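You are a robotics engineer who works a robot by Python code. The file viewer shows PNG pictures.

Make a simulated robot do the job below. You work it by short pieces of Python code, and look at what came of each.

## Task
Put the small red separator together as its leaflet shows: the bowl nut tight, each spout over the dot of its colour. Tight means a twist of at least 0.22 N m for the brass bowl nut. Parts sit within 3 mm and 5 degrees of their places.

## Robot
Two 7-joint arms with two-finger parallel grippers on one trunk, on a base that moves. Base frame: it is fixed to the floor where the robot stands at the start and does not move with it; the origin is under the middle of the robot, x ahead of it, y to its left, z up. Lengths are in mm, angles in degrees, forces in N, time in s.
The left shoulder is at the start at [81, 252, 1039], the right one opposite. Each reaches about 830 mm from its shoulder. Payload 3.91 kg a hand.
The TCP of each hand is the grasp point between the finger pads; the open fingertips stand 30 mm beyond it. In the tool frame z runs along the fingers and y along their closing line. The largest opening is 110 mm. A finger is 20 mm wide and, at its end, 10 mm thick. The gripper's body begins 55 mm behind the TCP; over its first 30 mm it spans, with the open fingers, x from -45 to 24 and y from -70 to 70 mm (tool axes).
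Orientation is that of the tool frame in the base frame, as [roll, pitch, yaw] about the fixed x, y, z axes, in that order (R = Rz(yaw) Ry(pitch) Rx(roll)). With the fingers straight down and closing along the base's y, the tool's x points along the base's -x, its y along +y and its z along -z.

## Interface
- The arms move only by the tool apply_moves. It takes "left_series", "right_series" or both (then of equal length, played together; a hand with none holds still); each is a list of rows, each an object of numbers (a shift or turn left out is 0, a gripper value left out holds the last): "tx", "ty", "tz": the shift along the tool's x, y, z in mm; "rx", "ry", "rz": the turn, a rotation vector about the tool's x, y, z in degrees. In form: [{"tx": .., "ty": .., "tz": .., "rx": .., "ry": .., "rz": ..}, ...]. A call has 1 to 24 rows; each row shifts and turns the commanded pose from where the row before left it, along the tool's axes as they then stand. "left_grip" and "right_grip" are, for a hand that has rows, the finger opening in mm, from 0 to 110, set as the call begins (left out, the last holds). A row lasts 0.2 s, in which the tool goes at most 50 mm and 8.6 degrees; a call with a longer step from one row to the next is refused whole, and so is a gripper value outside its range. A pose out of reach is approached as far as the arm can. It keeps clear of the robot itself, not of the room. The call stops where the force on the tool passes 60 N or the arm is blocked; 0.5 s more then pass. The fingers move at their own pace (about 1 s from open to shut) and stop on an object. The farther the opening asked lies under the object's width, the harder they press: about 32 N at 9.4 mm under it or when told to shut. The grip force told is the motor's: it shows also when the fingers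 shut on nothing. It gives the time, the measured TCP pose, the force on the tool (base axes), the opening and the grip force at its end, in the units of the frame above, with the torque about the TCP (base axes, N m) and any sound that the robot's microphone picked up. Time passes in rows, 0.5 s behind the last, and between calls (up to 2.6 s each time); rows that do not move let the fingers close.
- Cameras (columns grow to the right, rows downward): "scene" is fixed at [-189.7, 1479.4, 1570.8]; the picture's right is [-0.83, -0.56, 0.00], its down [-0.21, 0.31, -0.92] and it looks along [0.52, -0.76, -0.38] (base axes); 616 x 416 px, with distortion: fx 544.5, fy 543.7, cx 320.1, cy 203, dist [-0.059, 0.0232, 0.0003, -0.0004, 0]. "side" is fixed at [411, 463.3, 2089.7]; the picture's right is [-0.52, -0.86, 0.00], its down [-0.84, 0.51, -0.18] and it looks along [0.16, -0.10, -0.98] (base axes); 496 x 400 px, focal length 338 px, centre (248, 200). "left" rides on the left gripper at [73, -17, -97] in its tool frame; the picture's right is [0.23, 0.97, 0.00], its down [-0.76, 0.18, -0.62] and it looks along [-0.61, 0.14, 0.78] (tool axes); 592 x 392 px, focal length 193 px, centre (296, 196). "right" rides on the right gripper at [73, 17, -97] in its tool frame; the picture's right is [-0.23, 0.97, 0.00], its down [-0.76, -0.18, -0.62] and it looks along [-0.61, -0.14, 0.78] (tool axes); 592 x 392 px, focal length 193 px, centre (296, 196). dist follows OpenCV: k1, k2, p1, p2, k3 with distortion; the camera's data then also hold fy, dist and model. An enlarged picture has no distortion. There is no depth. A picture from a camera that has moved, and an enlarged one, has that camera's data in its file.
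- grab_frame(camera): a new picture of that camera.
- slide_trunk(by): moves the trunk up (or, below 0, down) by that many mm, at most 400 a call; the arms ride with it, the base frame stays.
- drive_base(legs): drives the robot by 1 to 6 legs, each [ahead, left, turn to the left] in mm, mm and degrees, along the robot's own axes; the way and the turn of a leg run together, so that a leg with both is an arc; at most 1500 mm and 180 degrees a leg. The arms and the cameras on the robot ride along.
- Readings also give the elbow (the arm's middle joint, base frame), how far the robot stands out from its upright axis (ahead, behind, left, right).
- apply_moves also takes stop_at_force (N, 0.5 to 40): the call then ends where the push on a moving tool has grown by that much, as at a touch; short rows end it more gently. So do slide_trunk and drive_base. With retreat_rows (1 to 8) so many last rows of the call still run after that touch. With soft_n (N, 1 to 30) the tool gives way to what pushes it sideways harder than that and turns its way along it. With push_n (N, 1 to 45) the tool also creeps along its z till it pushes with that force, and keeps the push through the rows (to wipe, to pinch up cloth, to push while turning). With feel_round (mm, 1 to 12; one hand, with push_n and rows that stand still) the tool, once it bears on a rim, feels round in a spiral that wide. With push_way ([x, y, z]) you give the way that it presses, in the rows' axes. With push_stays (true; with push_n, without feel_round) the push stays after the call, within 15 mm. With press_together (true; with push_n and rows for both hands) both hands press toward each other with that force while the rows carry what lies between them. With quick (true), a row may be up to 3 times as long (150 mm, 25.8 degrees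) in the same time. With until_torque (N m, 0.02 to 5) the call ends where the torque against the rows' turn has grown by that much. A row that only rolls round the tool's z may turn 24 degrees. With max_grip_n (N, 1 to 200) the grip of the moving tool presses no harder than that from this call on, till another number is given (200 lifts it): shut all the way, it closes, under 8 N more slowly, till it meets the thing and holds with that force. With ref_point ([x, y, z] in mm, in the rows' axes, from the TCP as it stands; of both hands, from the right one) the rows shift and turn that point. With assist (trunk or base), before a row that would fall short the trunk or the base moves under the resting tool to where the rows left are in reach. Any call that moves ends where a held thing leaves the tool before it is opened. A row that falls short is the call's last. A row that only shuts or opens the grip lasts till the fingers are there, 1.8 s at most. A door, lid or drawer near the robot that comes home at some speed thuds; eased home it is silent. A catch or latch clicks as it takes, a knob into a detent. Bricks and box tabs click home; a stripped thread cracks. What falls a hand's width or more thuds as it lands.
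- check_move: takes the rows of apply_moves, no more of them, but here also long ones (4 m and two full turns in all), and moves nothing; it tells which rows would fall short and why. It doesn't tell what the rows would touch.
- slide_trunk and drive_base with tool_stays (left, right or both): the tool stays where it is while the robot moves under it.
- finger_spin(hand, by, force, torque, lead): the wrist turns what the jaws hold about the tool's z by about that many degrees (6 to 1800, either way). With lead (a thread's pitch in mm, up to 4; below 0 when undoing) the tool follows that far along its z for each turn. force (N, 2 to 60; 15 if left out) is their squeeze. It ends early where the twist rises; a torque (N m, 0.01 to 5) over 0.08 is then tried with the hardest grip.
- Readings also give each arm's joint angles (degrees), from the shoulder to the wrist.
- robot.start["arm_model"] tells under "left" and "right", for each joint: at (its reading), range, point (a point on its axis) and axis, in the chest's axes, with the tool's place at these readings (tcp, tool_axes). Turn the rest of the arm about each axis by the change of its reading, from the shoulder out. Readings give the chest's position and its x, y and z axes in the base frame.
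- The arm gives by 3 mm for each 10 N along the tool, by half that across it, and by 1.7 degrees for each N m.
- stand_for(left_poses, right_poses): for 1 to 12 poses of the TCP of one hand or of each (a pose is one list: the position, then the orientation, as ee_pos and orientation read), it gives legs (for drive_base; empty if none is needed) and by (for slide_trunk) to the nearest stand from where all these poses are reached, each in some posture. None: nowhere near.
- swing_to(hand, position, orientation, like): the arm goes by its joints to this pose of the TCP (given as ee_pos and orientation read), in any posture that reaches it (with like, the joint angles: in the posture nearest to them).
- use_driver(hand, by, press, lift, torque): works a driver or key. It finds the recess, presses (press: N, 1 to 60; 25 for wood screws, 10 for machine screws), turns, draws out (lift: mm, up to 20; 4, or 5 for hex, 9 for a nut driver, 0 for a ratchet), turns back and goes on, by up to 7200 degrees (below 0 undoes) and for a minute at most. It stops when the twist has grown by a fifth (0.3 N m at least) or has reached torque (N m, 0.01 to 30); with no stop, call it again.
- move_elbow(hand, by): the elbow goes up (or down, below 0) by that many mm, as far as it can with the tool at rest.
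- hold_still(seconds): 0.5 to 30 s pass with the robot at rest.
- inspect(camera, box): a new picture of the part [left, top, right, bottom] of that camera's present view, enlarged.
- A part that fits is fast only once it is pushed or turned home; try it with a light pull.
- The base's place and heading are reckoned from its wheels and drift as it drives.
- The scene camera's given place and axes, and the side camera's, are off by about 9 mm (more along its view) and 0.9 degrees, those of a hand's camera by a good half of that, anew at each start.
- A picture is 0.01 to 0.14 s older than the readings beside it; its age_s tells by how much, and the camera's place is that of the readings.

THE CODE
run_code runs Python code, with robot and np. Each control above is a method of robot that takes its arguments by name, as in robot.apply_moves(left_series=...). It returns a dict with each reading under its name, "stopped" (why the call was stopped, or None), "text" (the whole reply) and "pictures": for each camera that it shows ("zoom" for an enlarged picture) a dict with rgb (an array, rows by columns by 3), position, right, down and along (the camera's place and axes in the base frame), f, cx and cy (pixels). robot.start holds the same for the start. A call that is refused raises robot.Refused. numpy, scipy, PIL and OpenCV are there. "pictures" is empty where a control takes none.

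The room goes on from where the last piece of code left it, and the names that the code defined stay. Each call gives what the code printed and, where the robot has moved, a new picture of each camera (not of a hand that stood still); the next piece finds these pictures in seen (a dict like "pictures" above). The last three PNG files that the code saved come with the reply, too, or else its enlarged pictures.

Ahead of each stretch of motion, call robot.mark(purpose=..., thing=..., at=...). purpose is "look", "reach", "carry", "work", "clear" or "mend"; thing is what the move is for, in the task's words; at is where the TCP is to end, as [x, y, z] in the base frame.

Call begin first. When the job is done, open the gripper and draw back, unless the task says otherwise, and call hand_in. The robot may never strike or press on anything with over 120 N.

Request:
begin()

```text
The code runs in /workdir/runs/start0.
t: 0.0
left_ee_pos: [294.3, 391.2, 1161.5]
left_orientation: [-179.9, 0.0, -179.9]
left_wrist_force: [0.6, -0.7, 0.0]
left_moment: [-0.02, 0.01, -0.02]
left_grip_width: 110.0
left_grip_force: 0.0
left_joint angles: [52.6, 122.9, 20.7, 113.1, 138.2, -109.5, 32.6]
left_elbow: [48.0, 526.9, 1227.8]
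right_ee_pos: [365.4, 53.1, 1182.3]
right_orientation: [179.6, -0.7, 179.3]
right_wrist_force: [0.2, 0.7, 1.1]
right_moment: [0.01, 0.01, 0.01]
right_grip_width: 109.9
right_grip_force: 0.0
right_joint angles: [155.7, -0.9, -66.5, 78.3, -59.2, 115.2, -86.0]
right_elbow: [354.7, -217.2, 1226.5]
trunk travel left (down, up): [-300.0, 214.0]
robot x, y, heading: [-1.6, -0.9, -0.1]
stands out: [439.0, 316.0, 606.0, 315.0]
chest position: [63.8, 0.2, 1048.6]
chest axes: [[0.8328, 0.0, -0.5536], [0.0, 1.0, 0.0], [0.5536, 0.0, 0.8328]]
at 0 s; pictures: scene, right, left, side
```

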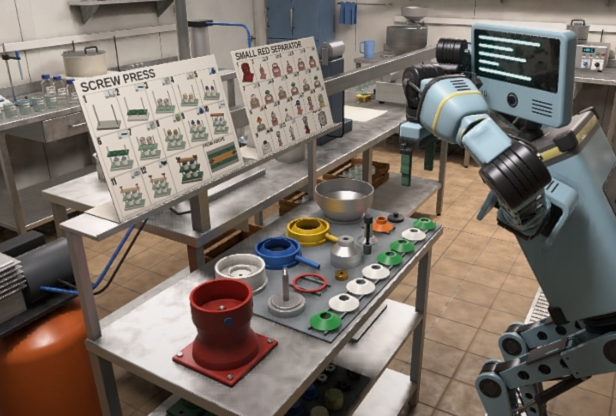

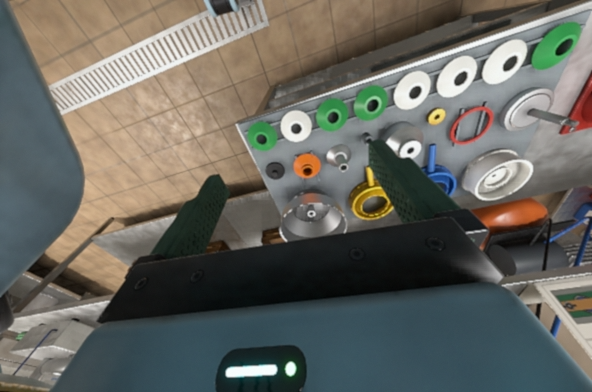

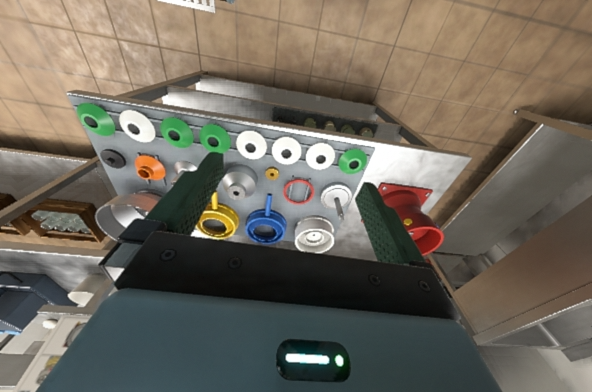

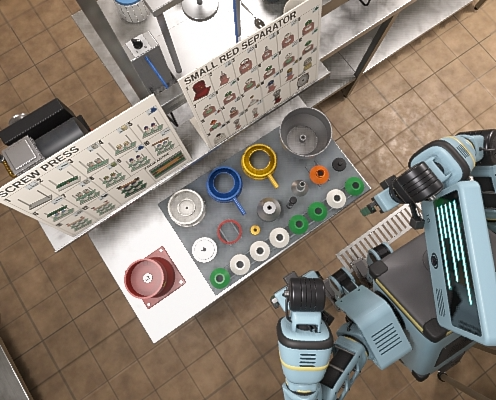

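```python
from PIL import Image
import cv2, json
def save(p,name,scale=1):
    im=Image.fromarray(p['rgb'] if isinstance(p,dict) else p)
    if scale!=1: im=im.resize((int(im.width*scale),int(im.height*scale)),Image.LANCZOS)
    im.save(name)
r=robot.inspect(camera='scene',box=[225,30,340,165])
print(r['text']); z=r['pictures']['zoom']; print({k:v for k,v in z.items() if k!='rgb'}, z['rgb'].shape)
save(z,'a.png')
r=robot.inspect(camera='side',box=[175,0,330,150]); save(r['pictures']['zoom'],'b.png')
print(robot.start.keys())
print(robot.start['arm_model'])
```

```text
3.06 times; it has an f, cx and cy of its own
{'position': array([-189.7, 1479.4, 1570.8]), 'right': array([-0.8261, -0.5635,  0.    ]), 'down': array([-0.2145,  0.3145, -0.9247]), 'along': array([ 0.5211, -0.7639, -0.3807]), 'f': 1663.5, 'cx': 423.6, 'cy': 533.3, 'age_s': 0.078} (417, 616, 3)
dict_keys(['stopped', 'text', 't', 'left_ee_pos', 'left_orientation', 'left_wrist_force', 'left_moment', 'left_grip_width', 'left_grip_force', 'left_joint angles', 'left_elbow', 'right_ee_pos', 'right_orientation', 'right_wrist_force', 'right_moment', 'right_grip_width', 'right_grip_force', 'right_joint angles', 'right_elbow', 'trunk travel left (down, up)', 'robot x, y, heading', 'stands out', 'chest position', 'chest axes', 'pictures', 'arm_model'])
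{'left': {'at': [52.55, 122.9, 20.67, 113.13, 138.23, -109.51, 32.59], 'range': [[-66.0, 170.0], [-23.0, 147.0], [-147.0, 147.0], [2.0, 144.0], [-164.0, 164.0], [-115.0, 115.0], [-172.0, 172.0]], 'point': [[20.0, 182.0, 0.0], [20.0, 252.0, 0.0], [-23.1, 335.8, 33.0], [-113.5, 525.7, 137.6], [-74.7, 496.8, 228.3], [24.8, 391.1, 378.5], [55.3, 391.0, 332.7]], 'axis': [[0.0, -1.0, 0.0], [0.6081, 0.0, 0.7939], [0.4313, -0.8396, -0.3303], [0.8383, 0.5083, -0.1974], [-0.4762, 0.5061, -0.719], [-0.4483, -0.8432, -0.2966], [-0.554, 0.0017, 0.8325]], 'slides': [False, False, False, False, False, False, False], 'tcp': [130.1, 390.8, 220.3], 'tool_axes': [[-0.8325, -0.0013, -0.554], [-0.0001, 1.0, -0.0021], [0.554, -0.0017, -0.8325]]}, 'right': {'at': [155.74, -0.85, -66.54, 78.26, -59.16, 115.16, -86.04], 'range': [[-66.0, 170.0], [-23.0, 147.0], [-147.0, 147.0], [2.0, 144.0], [-164.0, 164.0], [-115.0, 115.0], [-172.0, 172.0]], 'point': [[20.0, -182.0, 0.0], [20.0, -252.0, 0.0], [61.0, -250.5, 91.0], [145.7, -219.5, 307.9], [132.7, -136.1, 366.5], [74.8, 52.1, 436.2], [104.7, 52.5, 390.1]], 'axis': [[0.0, -1.0, 0.0], [0.9117, 0.0, -0.4109], [0.4108, 0.0149, 0.9116], [-0.8339, -0.3981, 0.3823], [-0.2773, 0.9011, 0.3335], [-0.8372, -0.0564, -0.544], [0.5445, 0.0062, -0.8387]], 'slides': [False, False, False, False, False, False, False], 'tcp': [178.2, 53.3, 276.8], 'tool_axes': [[-0.8387, 0.0127, -0.5444], [0.0073, 0.9999, 0.0121], [0.5445, 0.0062, -0.8387]]}}
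at 0 s; pictures: a.png, b.png
```

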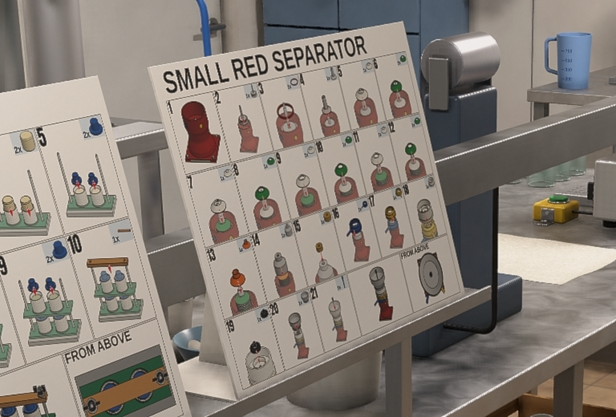

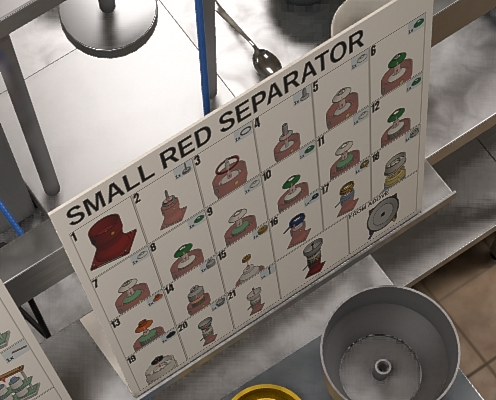

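```python
def zoom(cam,box,name=None,scale=1):
    r=robot.inspect(camera=cam,box=[int(b) for b in box]); z=r['pictures']['zoom']
    if name: save(z,name,scale)
    return z
z=zoom('scene',[228,45,288,90],'a.png',2)
z=zoom('scene',[275,38,335,83],'b.png',2)
z=zoom('scene',[240,80,300,125],'c.png',2)
print(z['f'])
```

```text
4993.6
at 0 s; pictures: a.png, b.png, c.png
```

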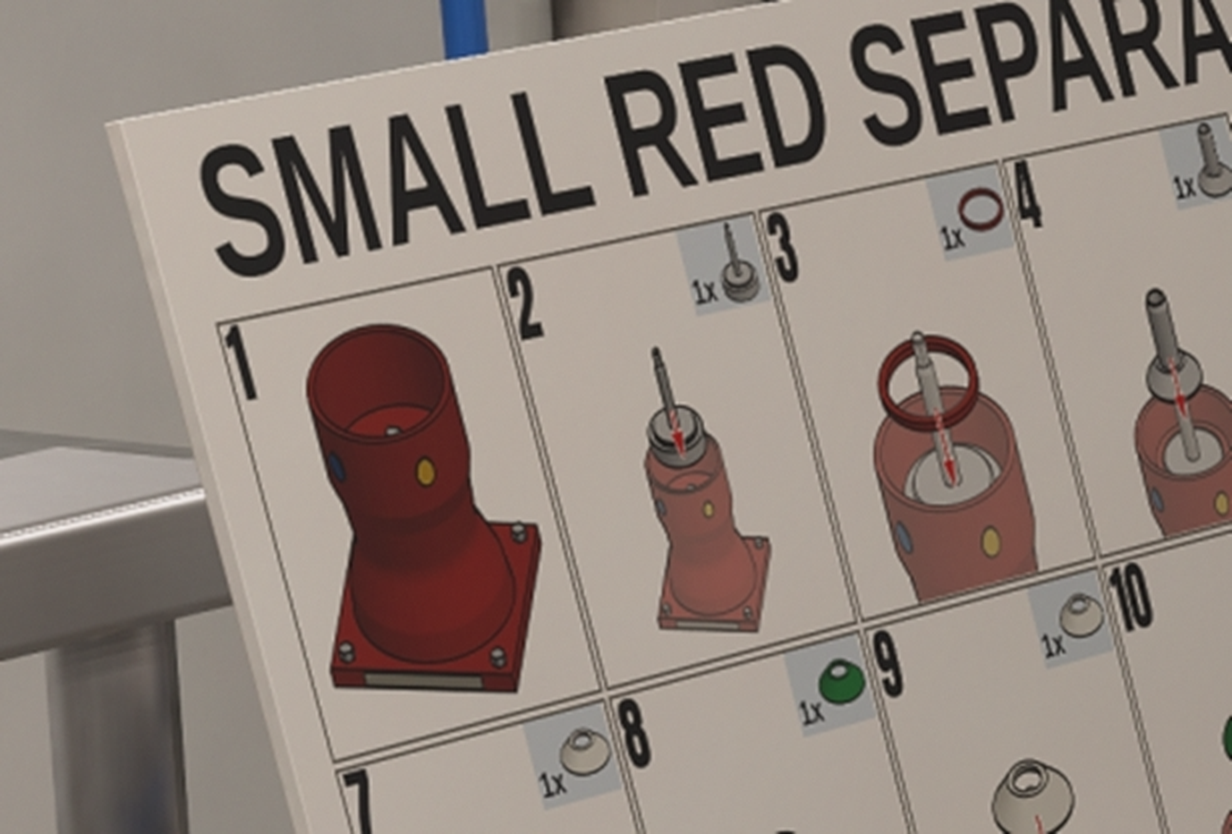

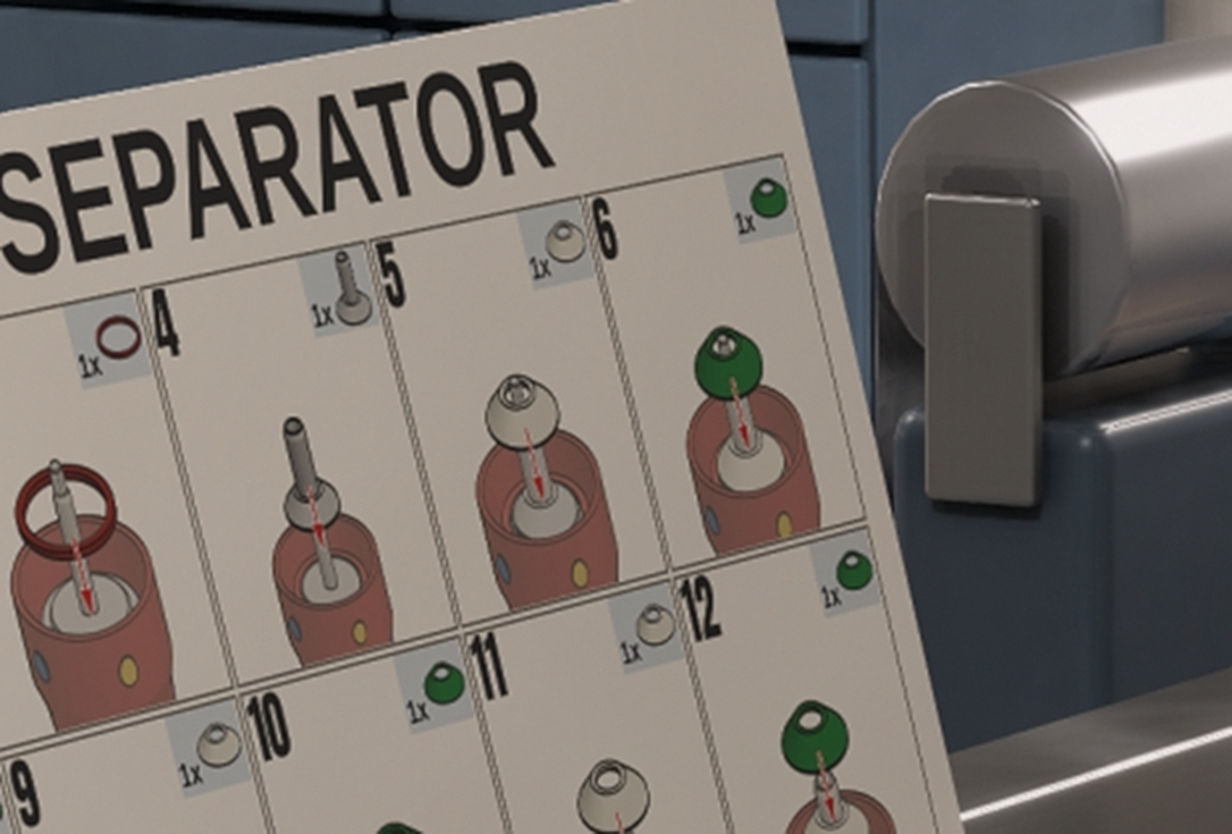

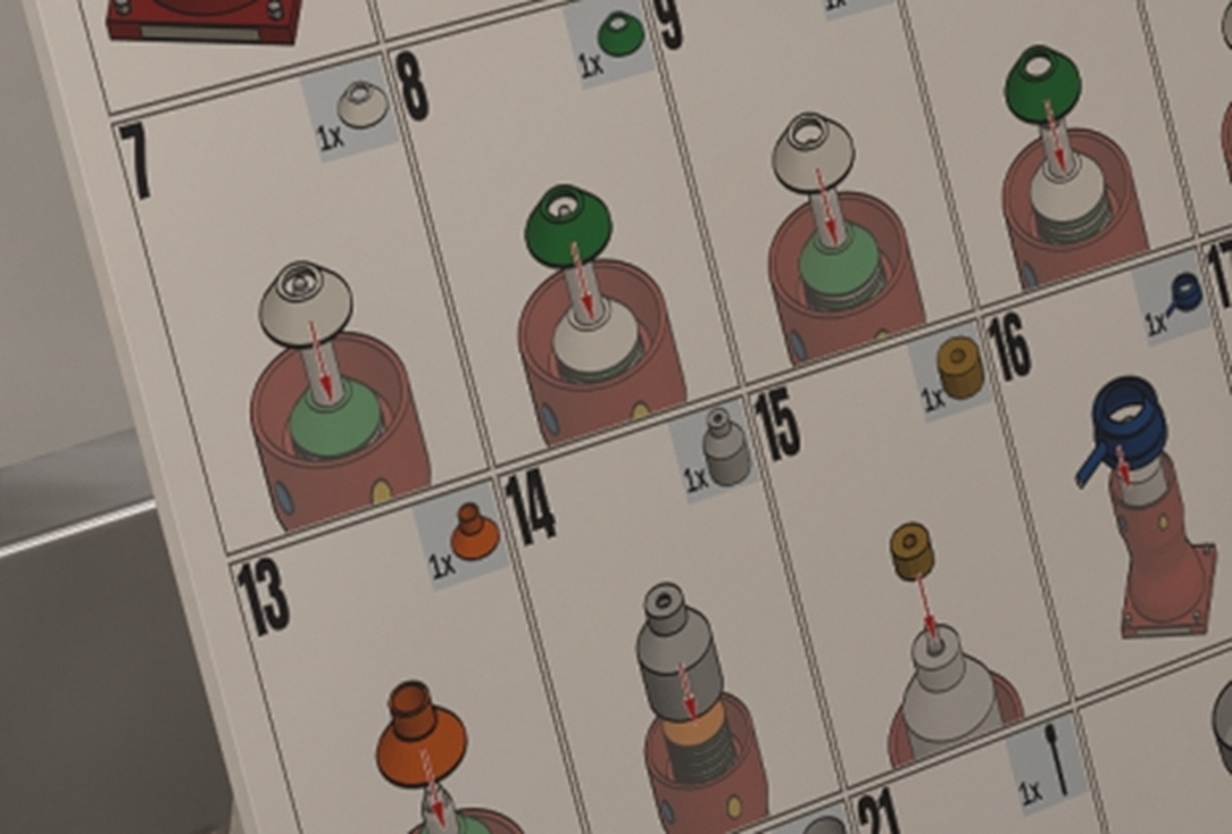

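```python
z=zoom('scene',[283,72,343,117],'a.png',2)
z=zoom('scene',[245,115,305,160],'b.png',2)
z=zoom('scene',[285,100,345,145],'c.png',2)
```

```text
at 0 s; pictures: a.png, b.png, c.png
```

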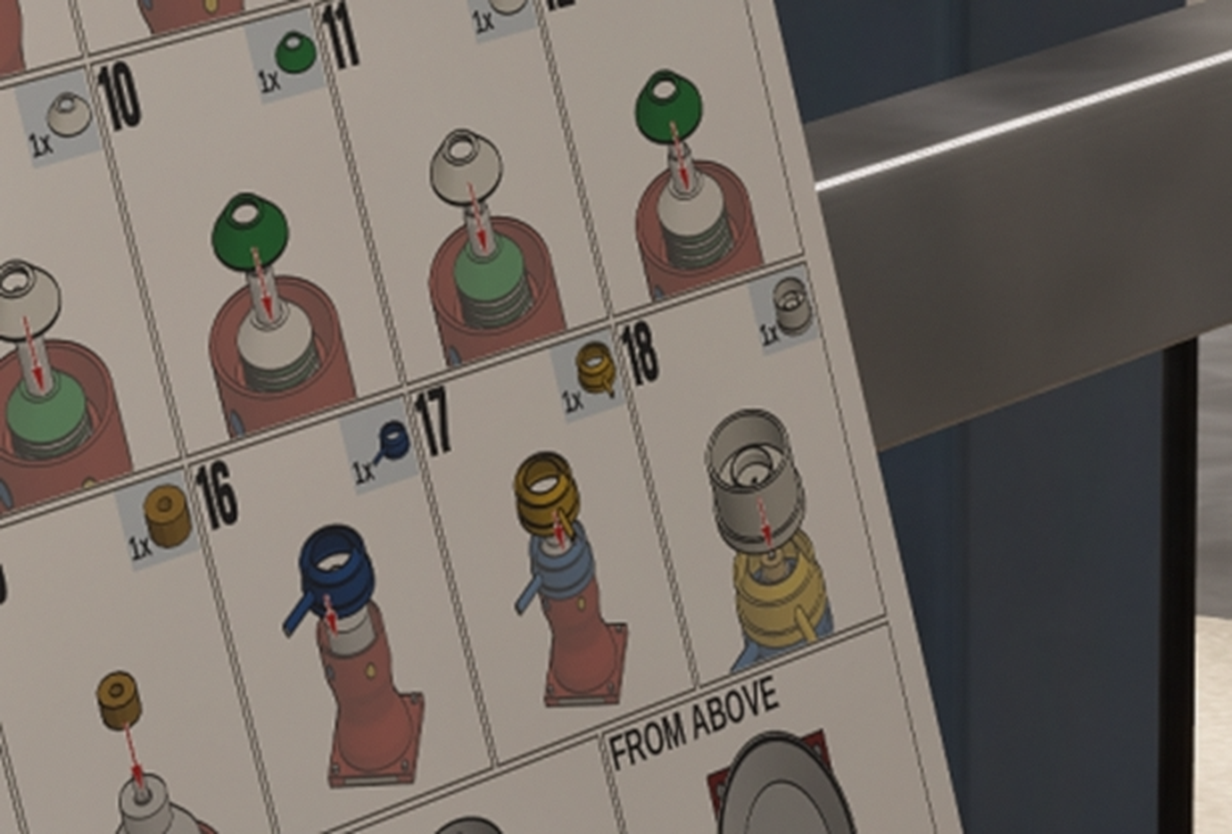

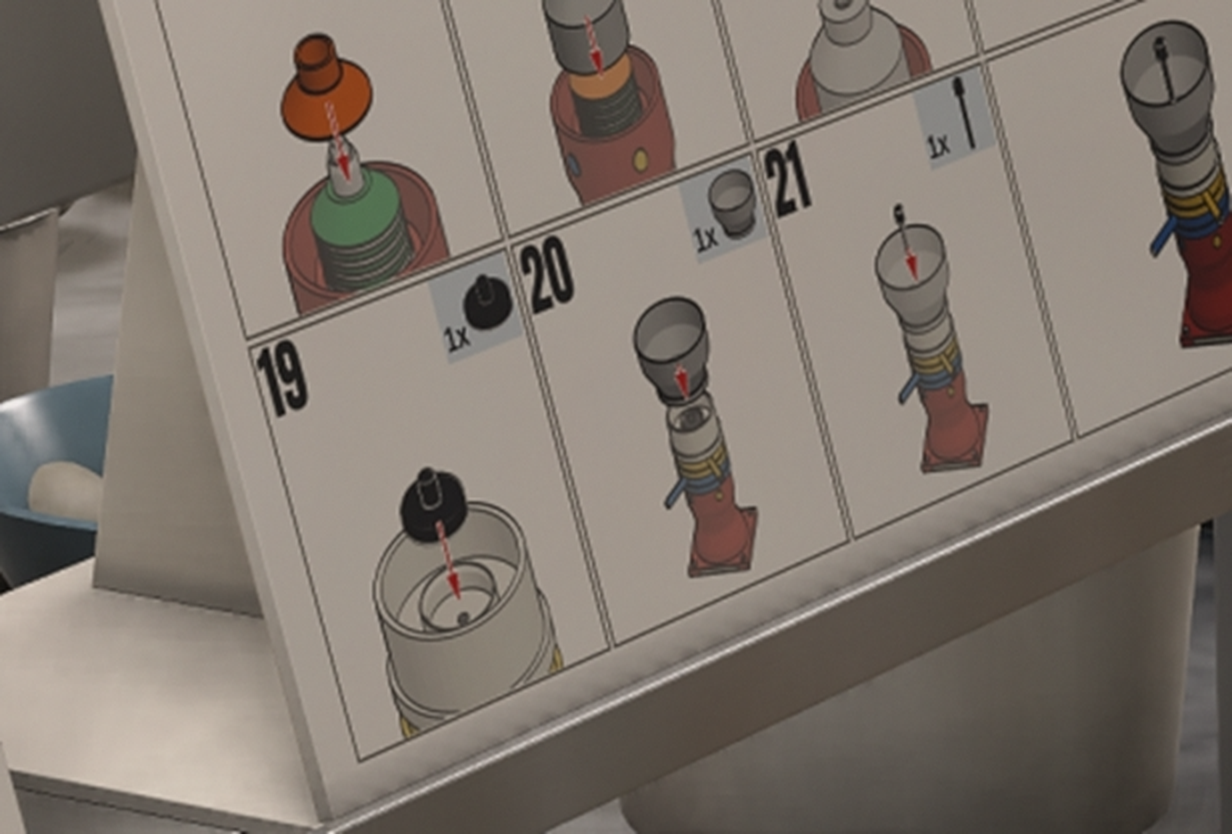

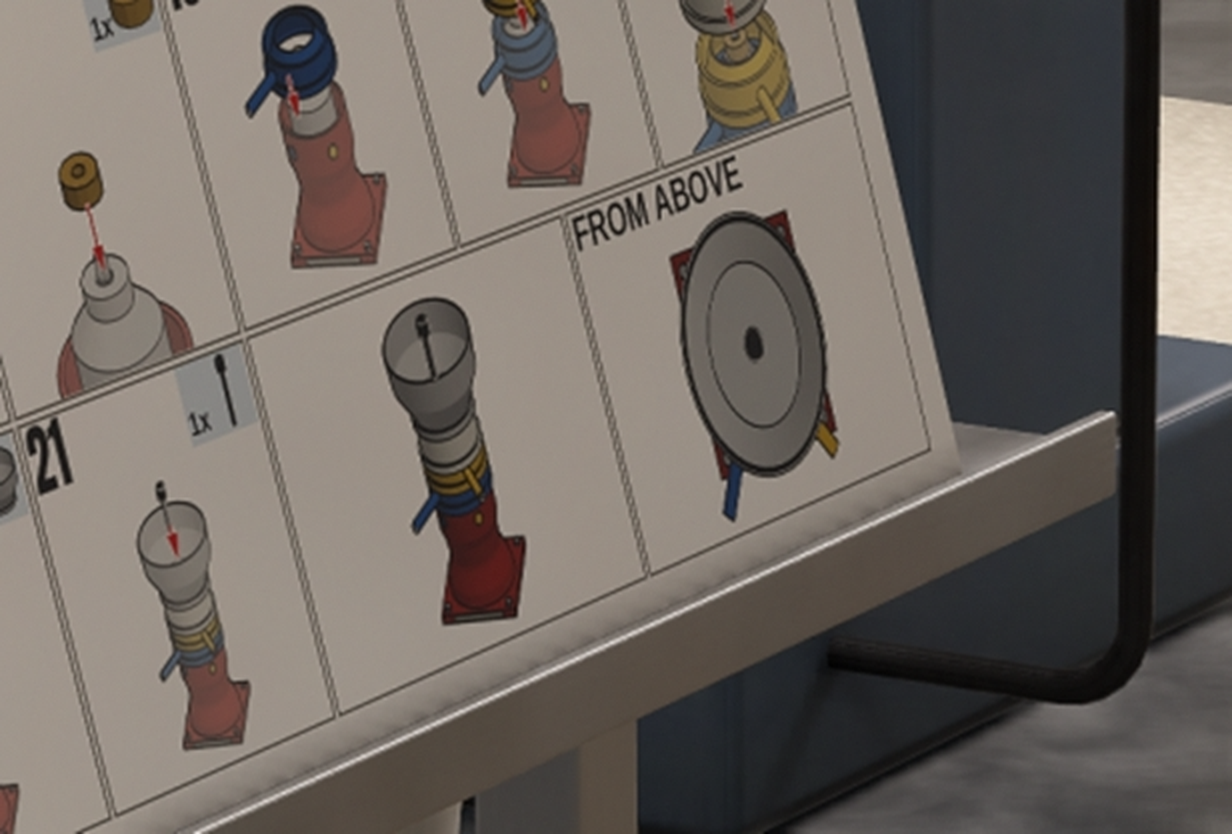

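```python
z=zoom('scene',[160,170,450,400],'a.png',2)
z=zoom('side',[110,90,390,330],'b.png',2.4)
```

```text
at 0 s; pictures: a.png, b.png
```

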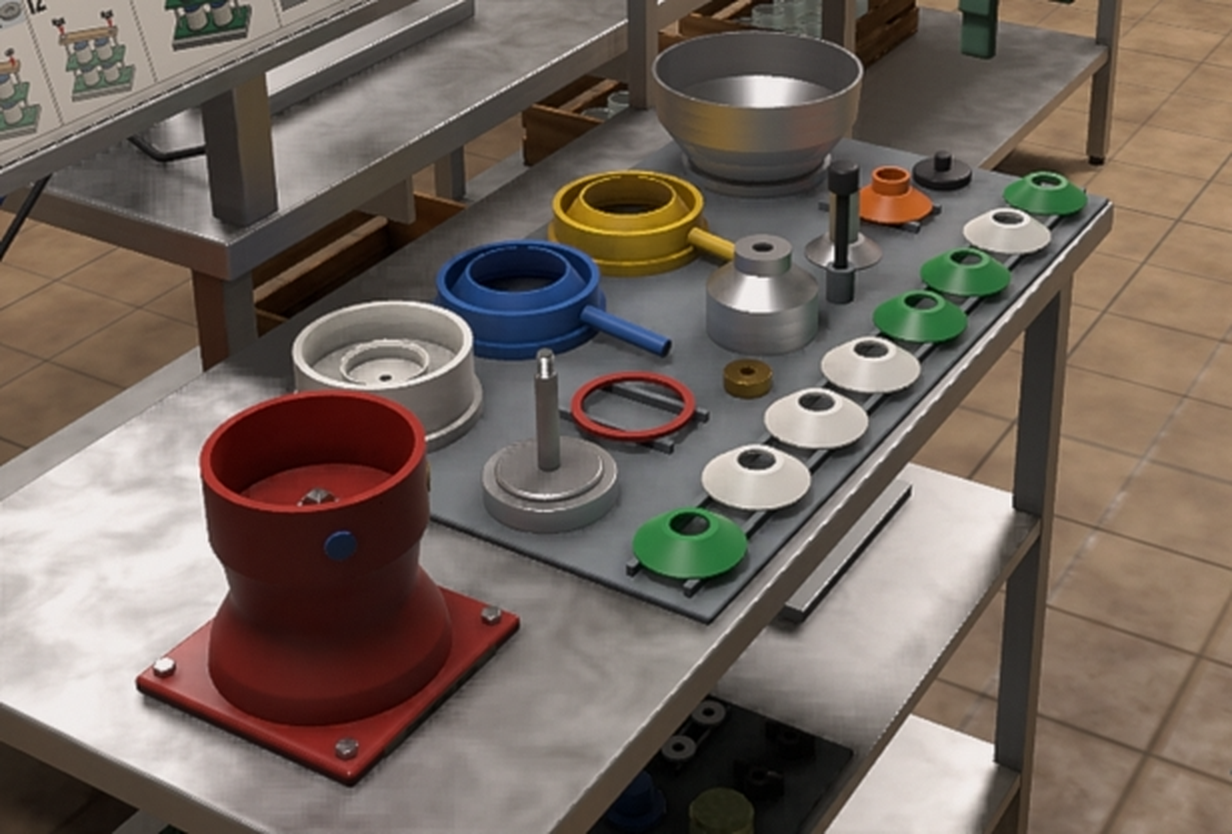

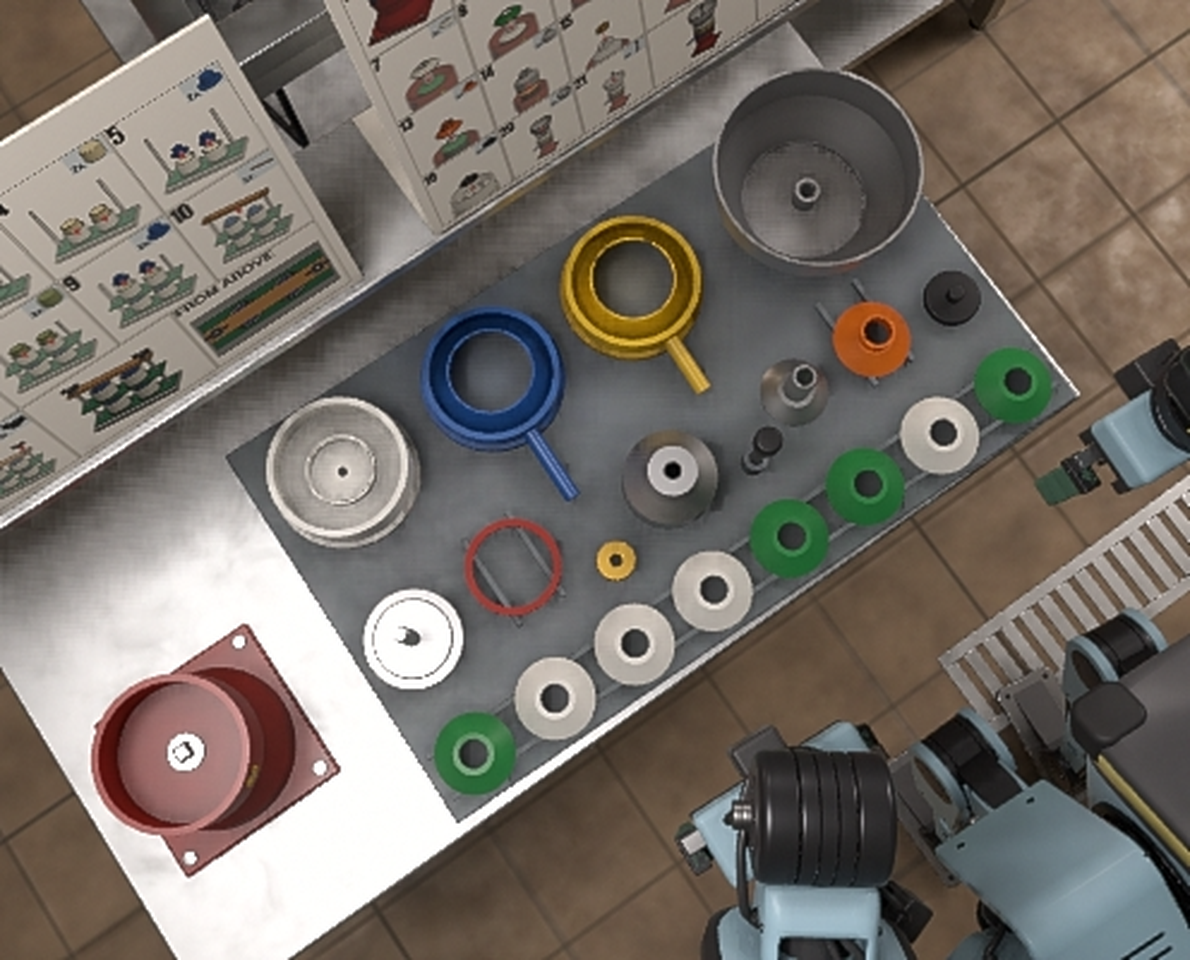

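```python
Z={}
Z['sc_house']=zoom('scene',[165,268,295,395],'a.png',2)
Z['si_house']=zoom('side',[118,238,198,318],'b.png',2.4)
Z['sc_mid']=zoom('scene',[255,250,355,325],'c.png',2)
```

```text
at 0 s; pictures: a.png, b.png, c.png
```

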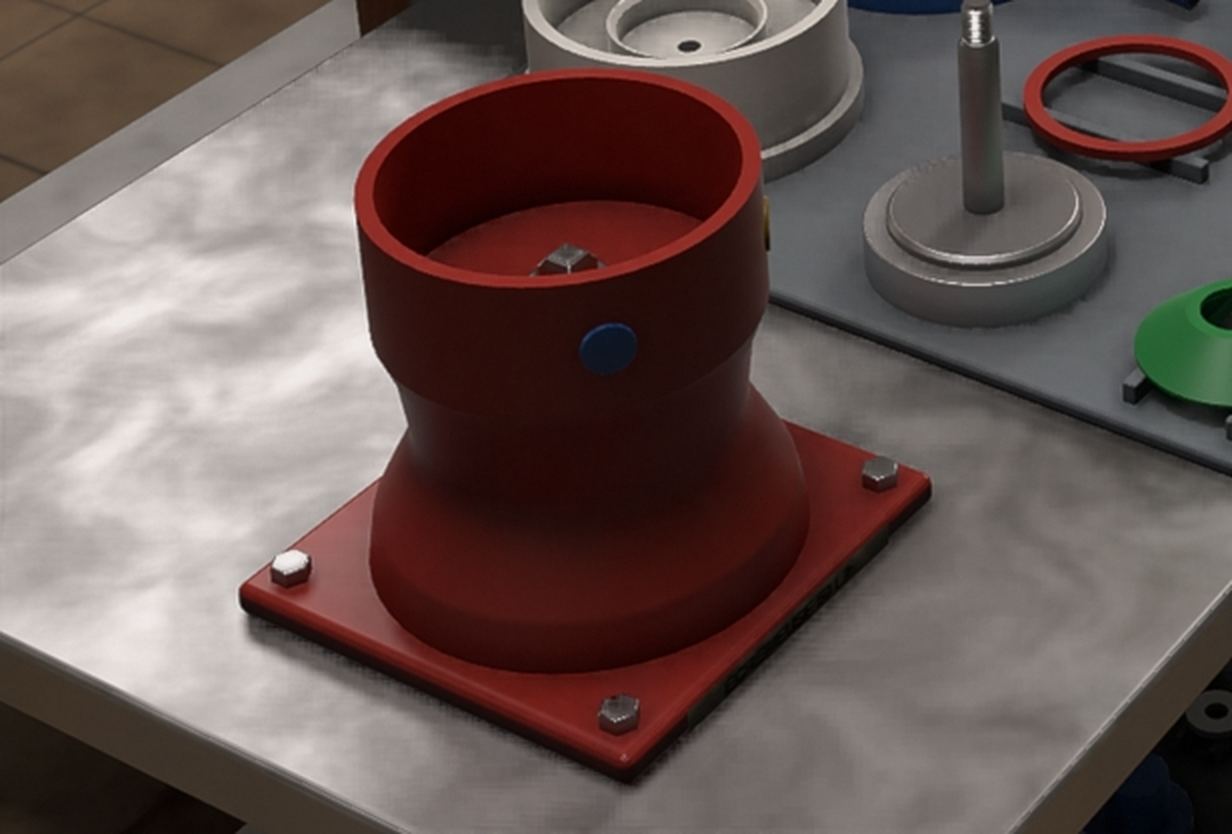

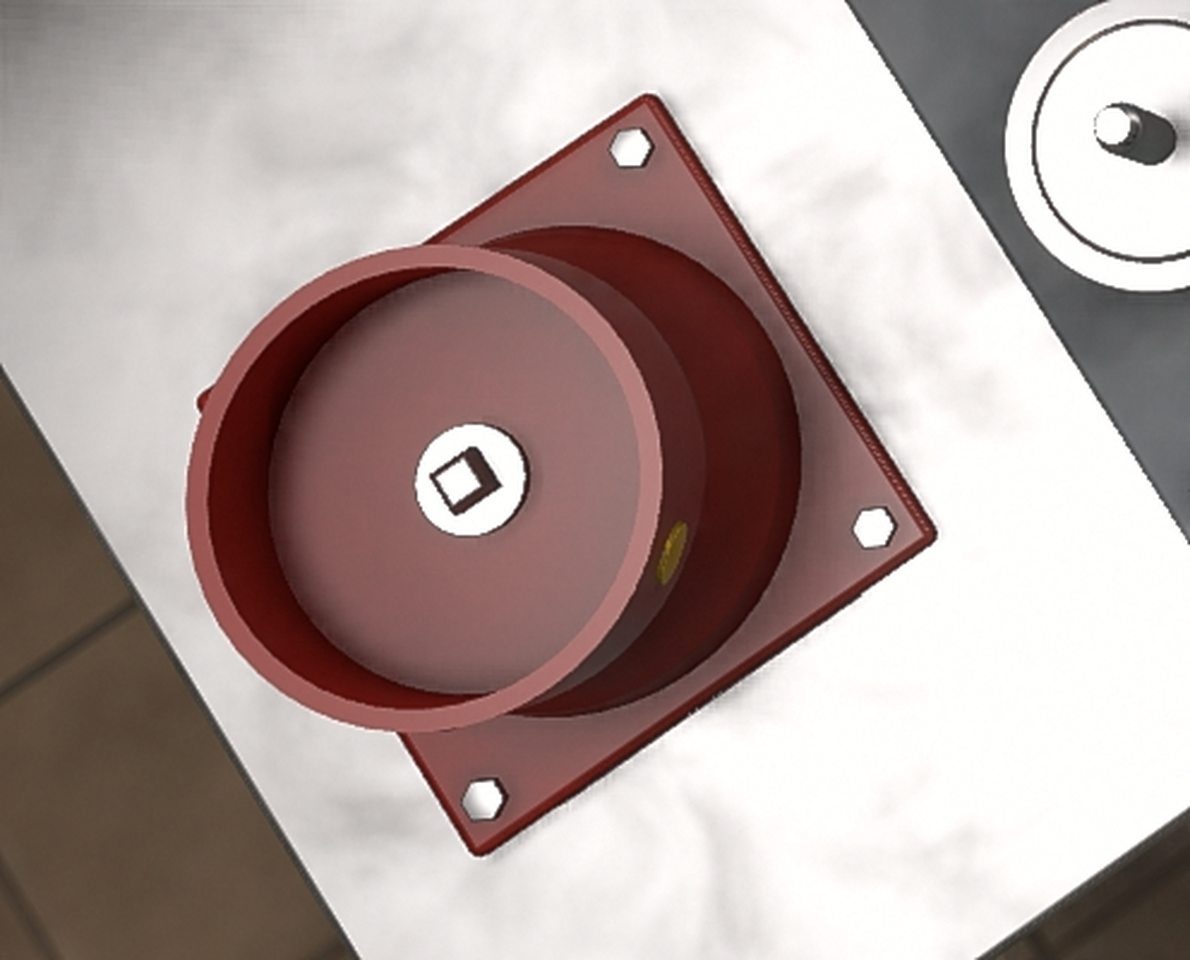

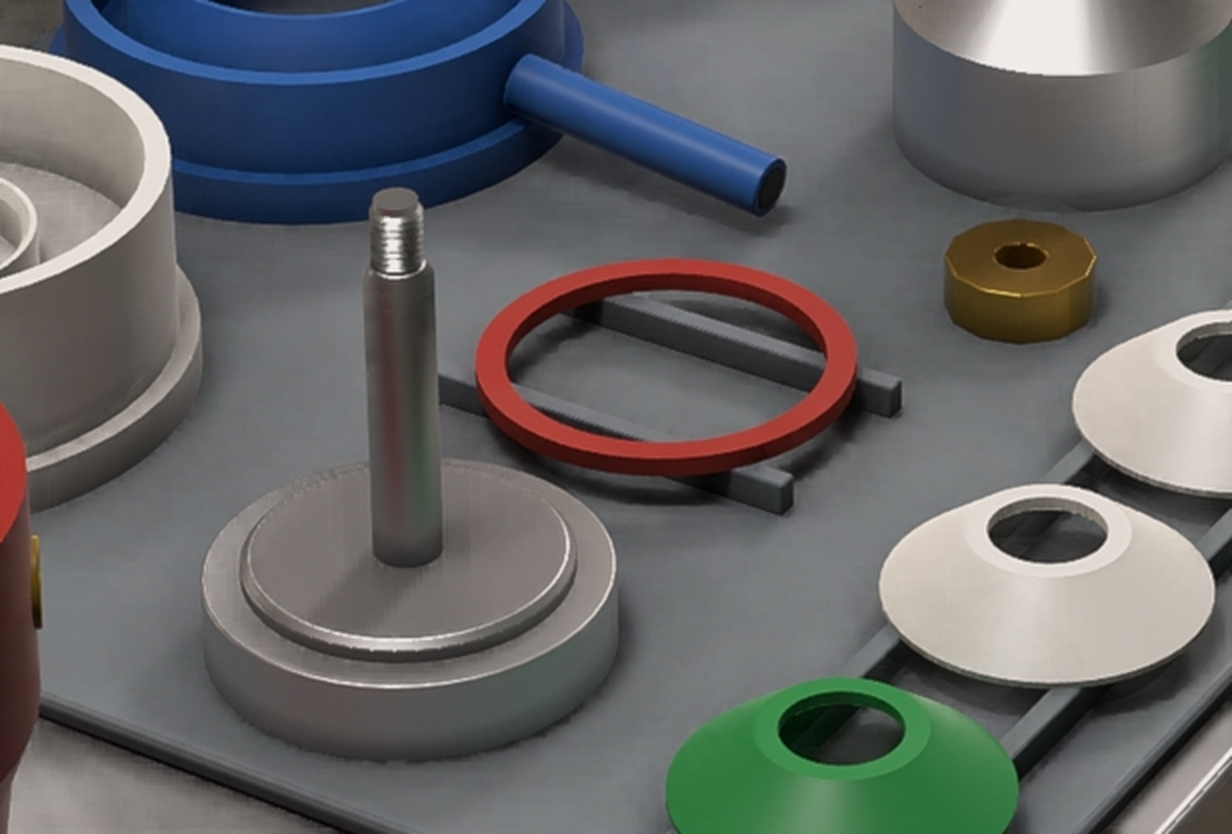

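```python
Z['sc_r1']=zoom('scene',[320,195,420,270],'a.png',2)
Z['sc_r2']=zoom('scene',[205,225,305,300],'b.png',2)
Z['sc_r3']=zoom('scene',[280,170,380,245],'c.png',2)
```

```text
at 0 s; pictures: a.png, b.png, c.png
```

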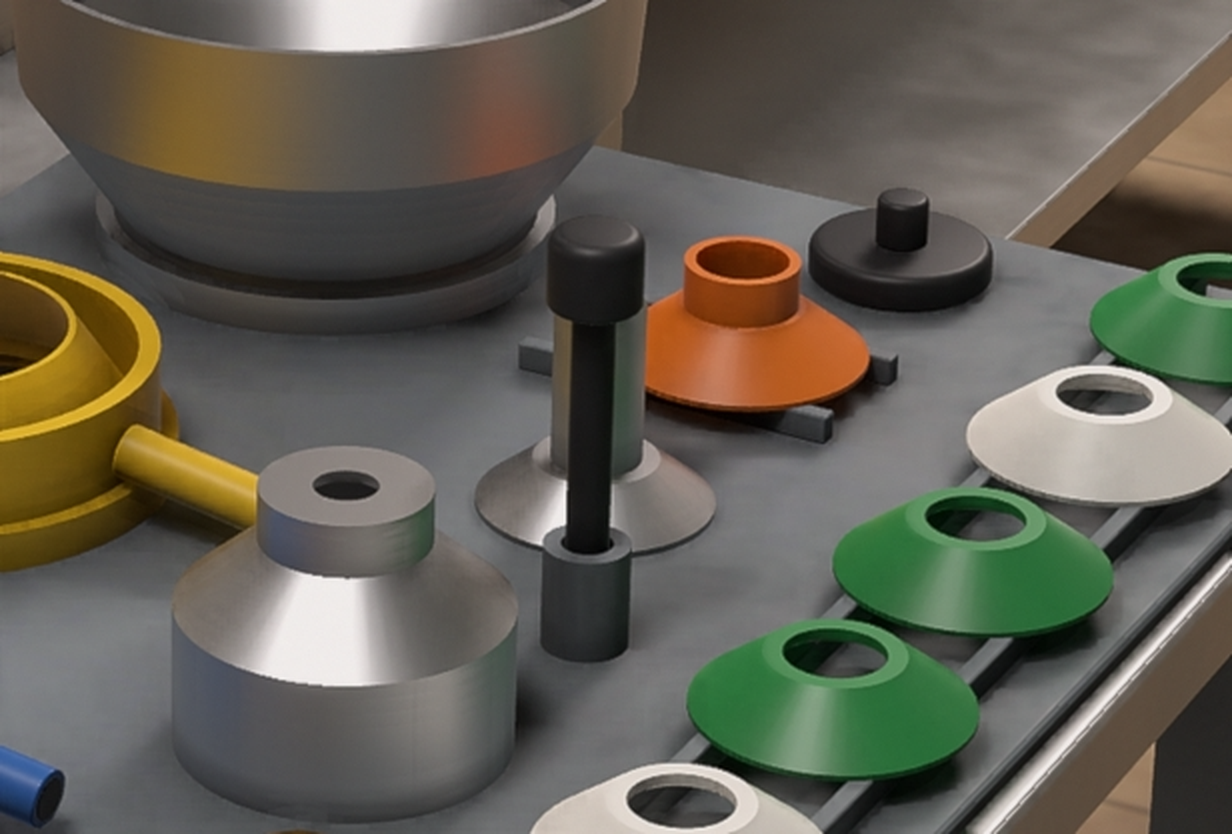

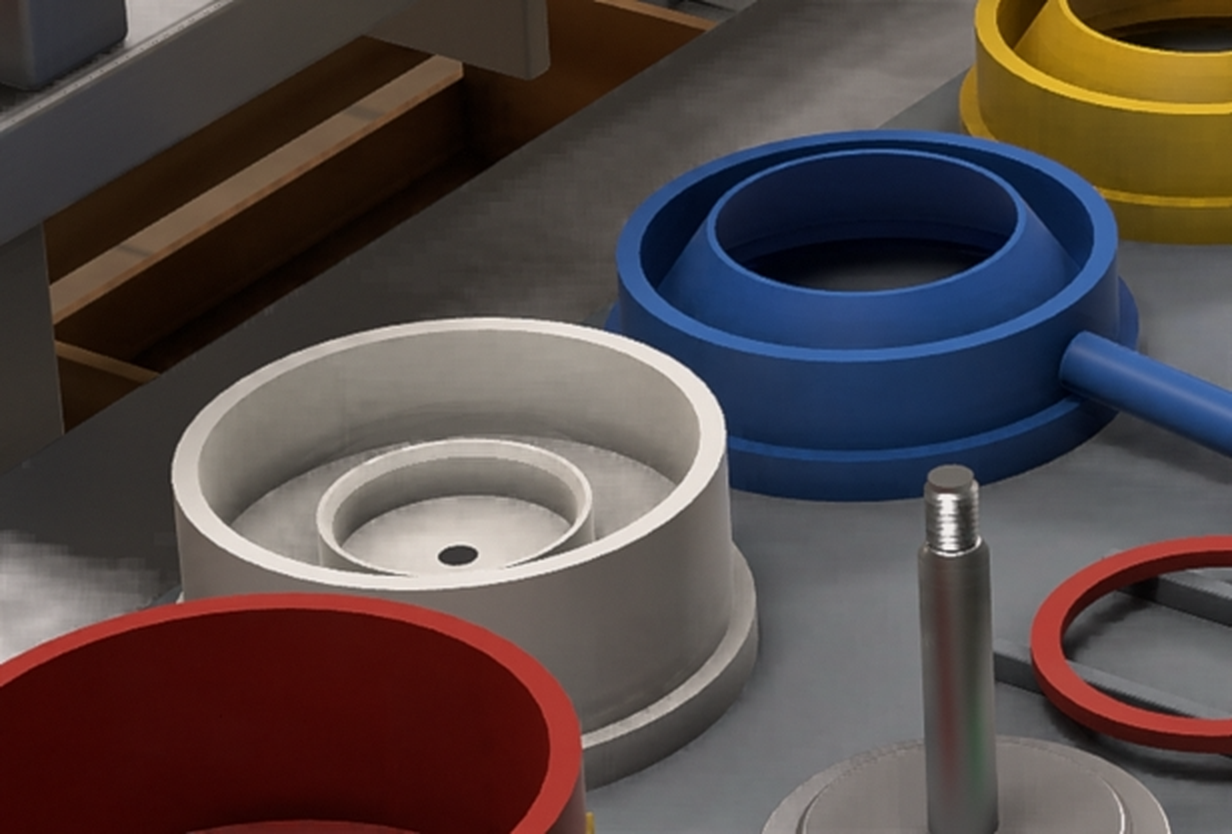

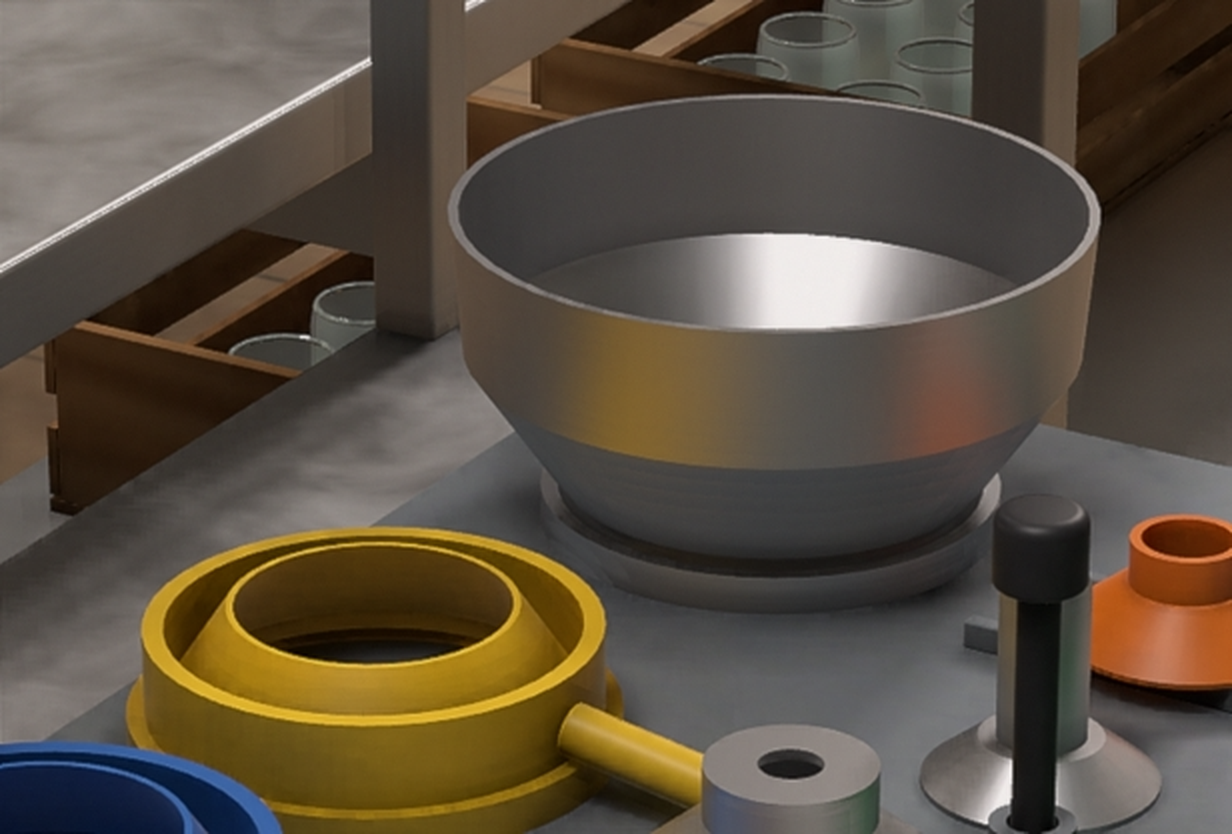

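```python
Z['si_r1']=zoom('side',[160,185,260,265],'a.png',2.4)
Z['si_r2']=zoom('side',[200,135,300,215],'b.png',2.4)
Z['si_r3']=zoom('side',[270,100,380,215],'c.png',2.4)
```

```text
at 0 s; pictures: a.png, b.png, c.png
```

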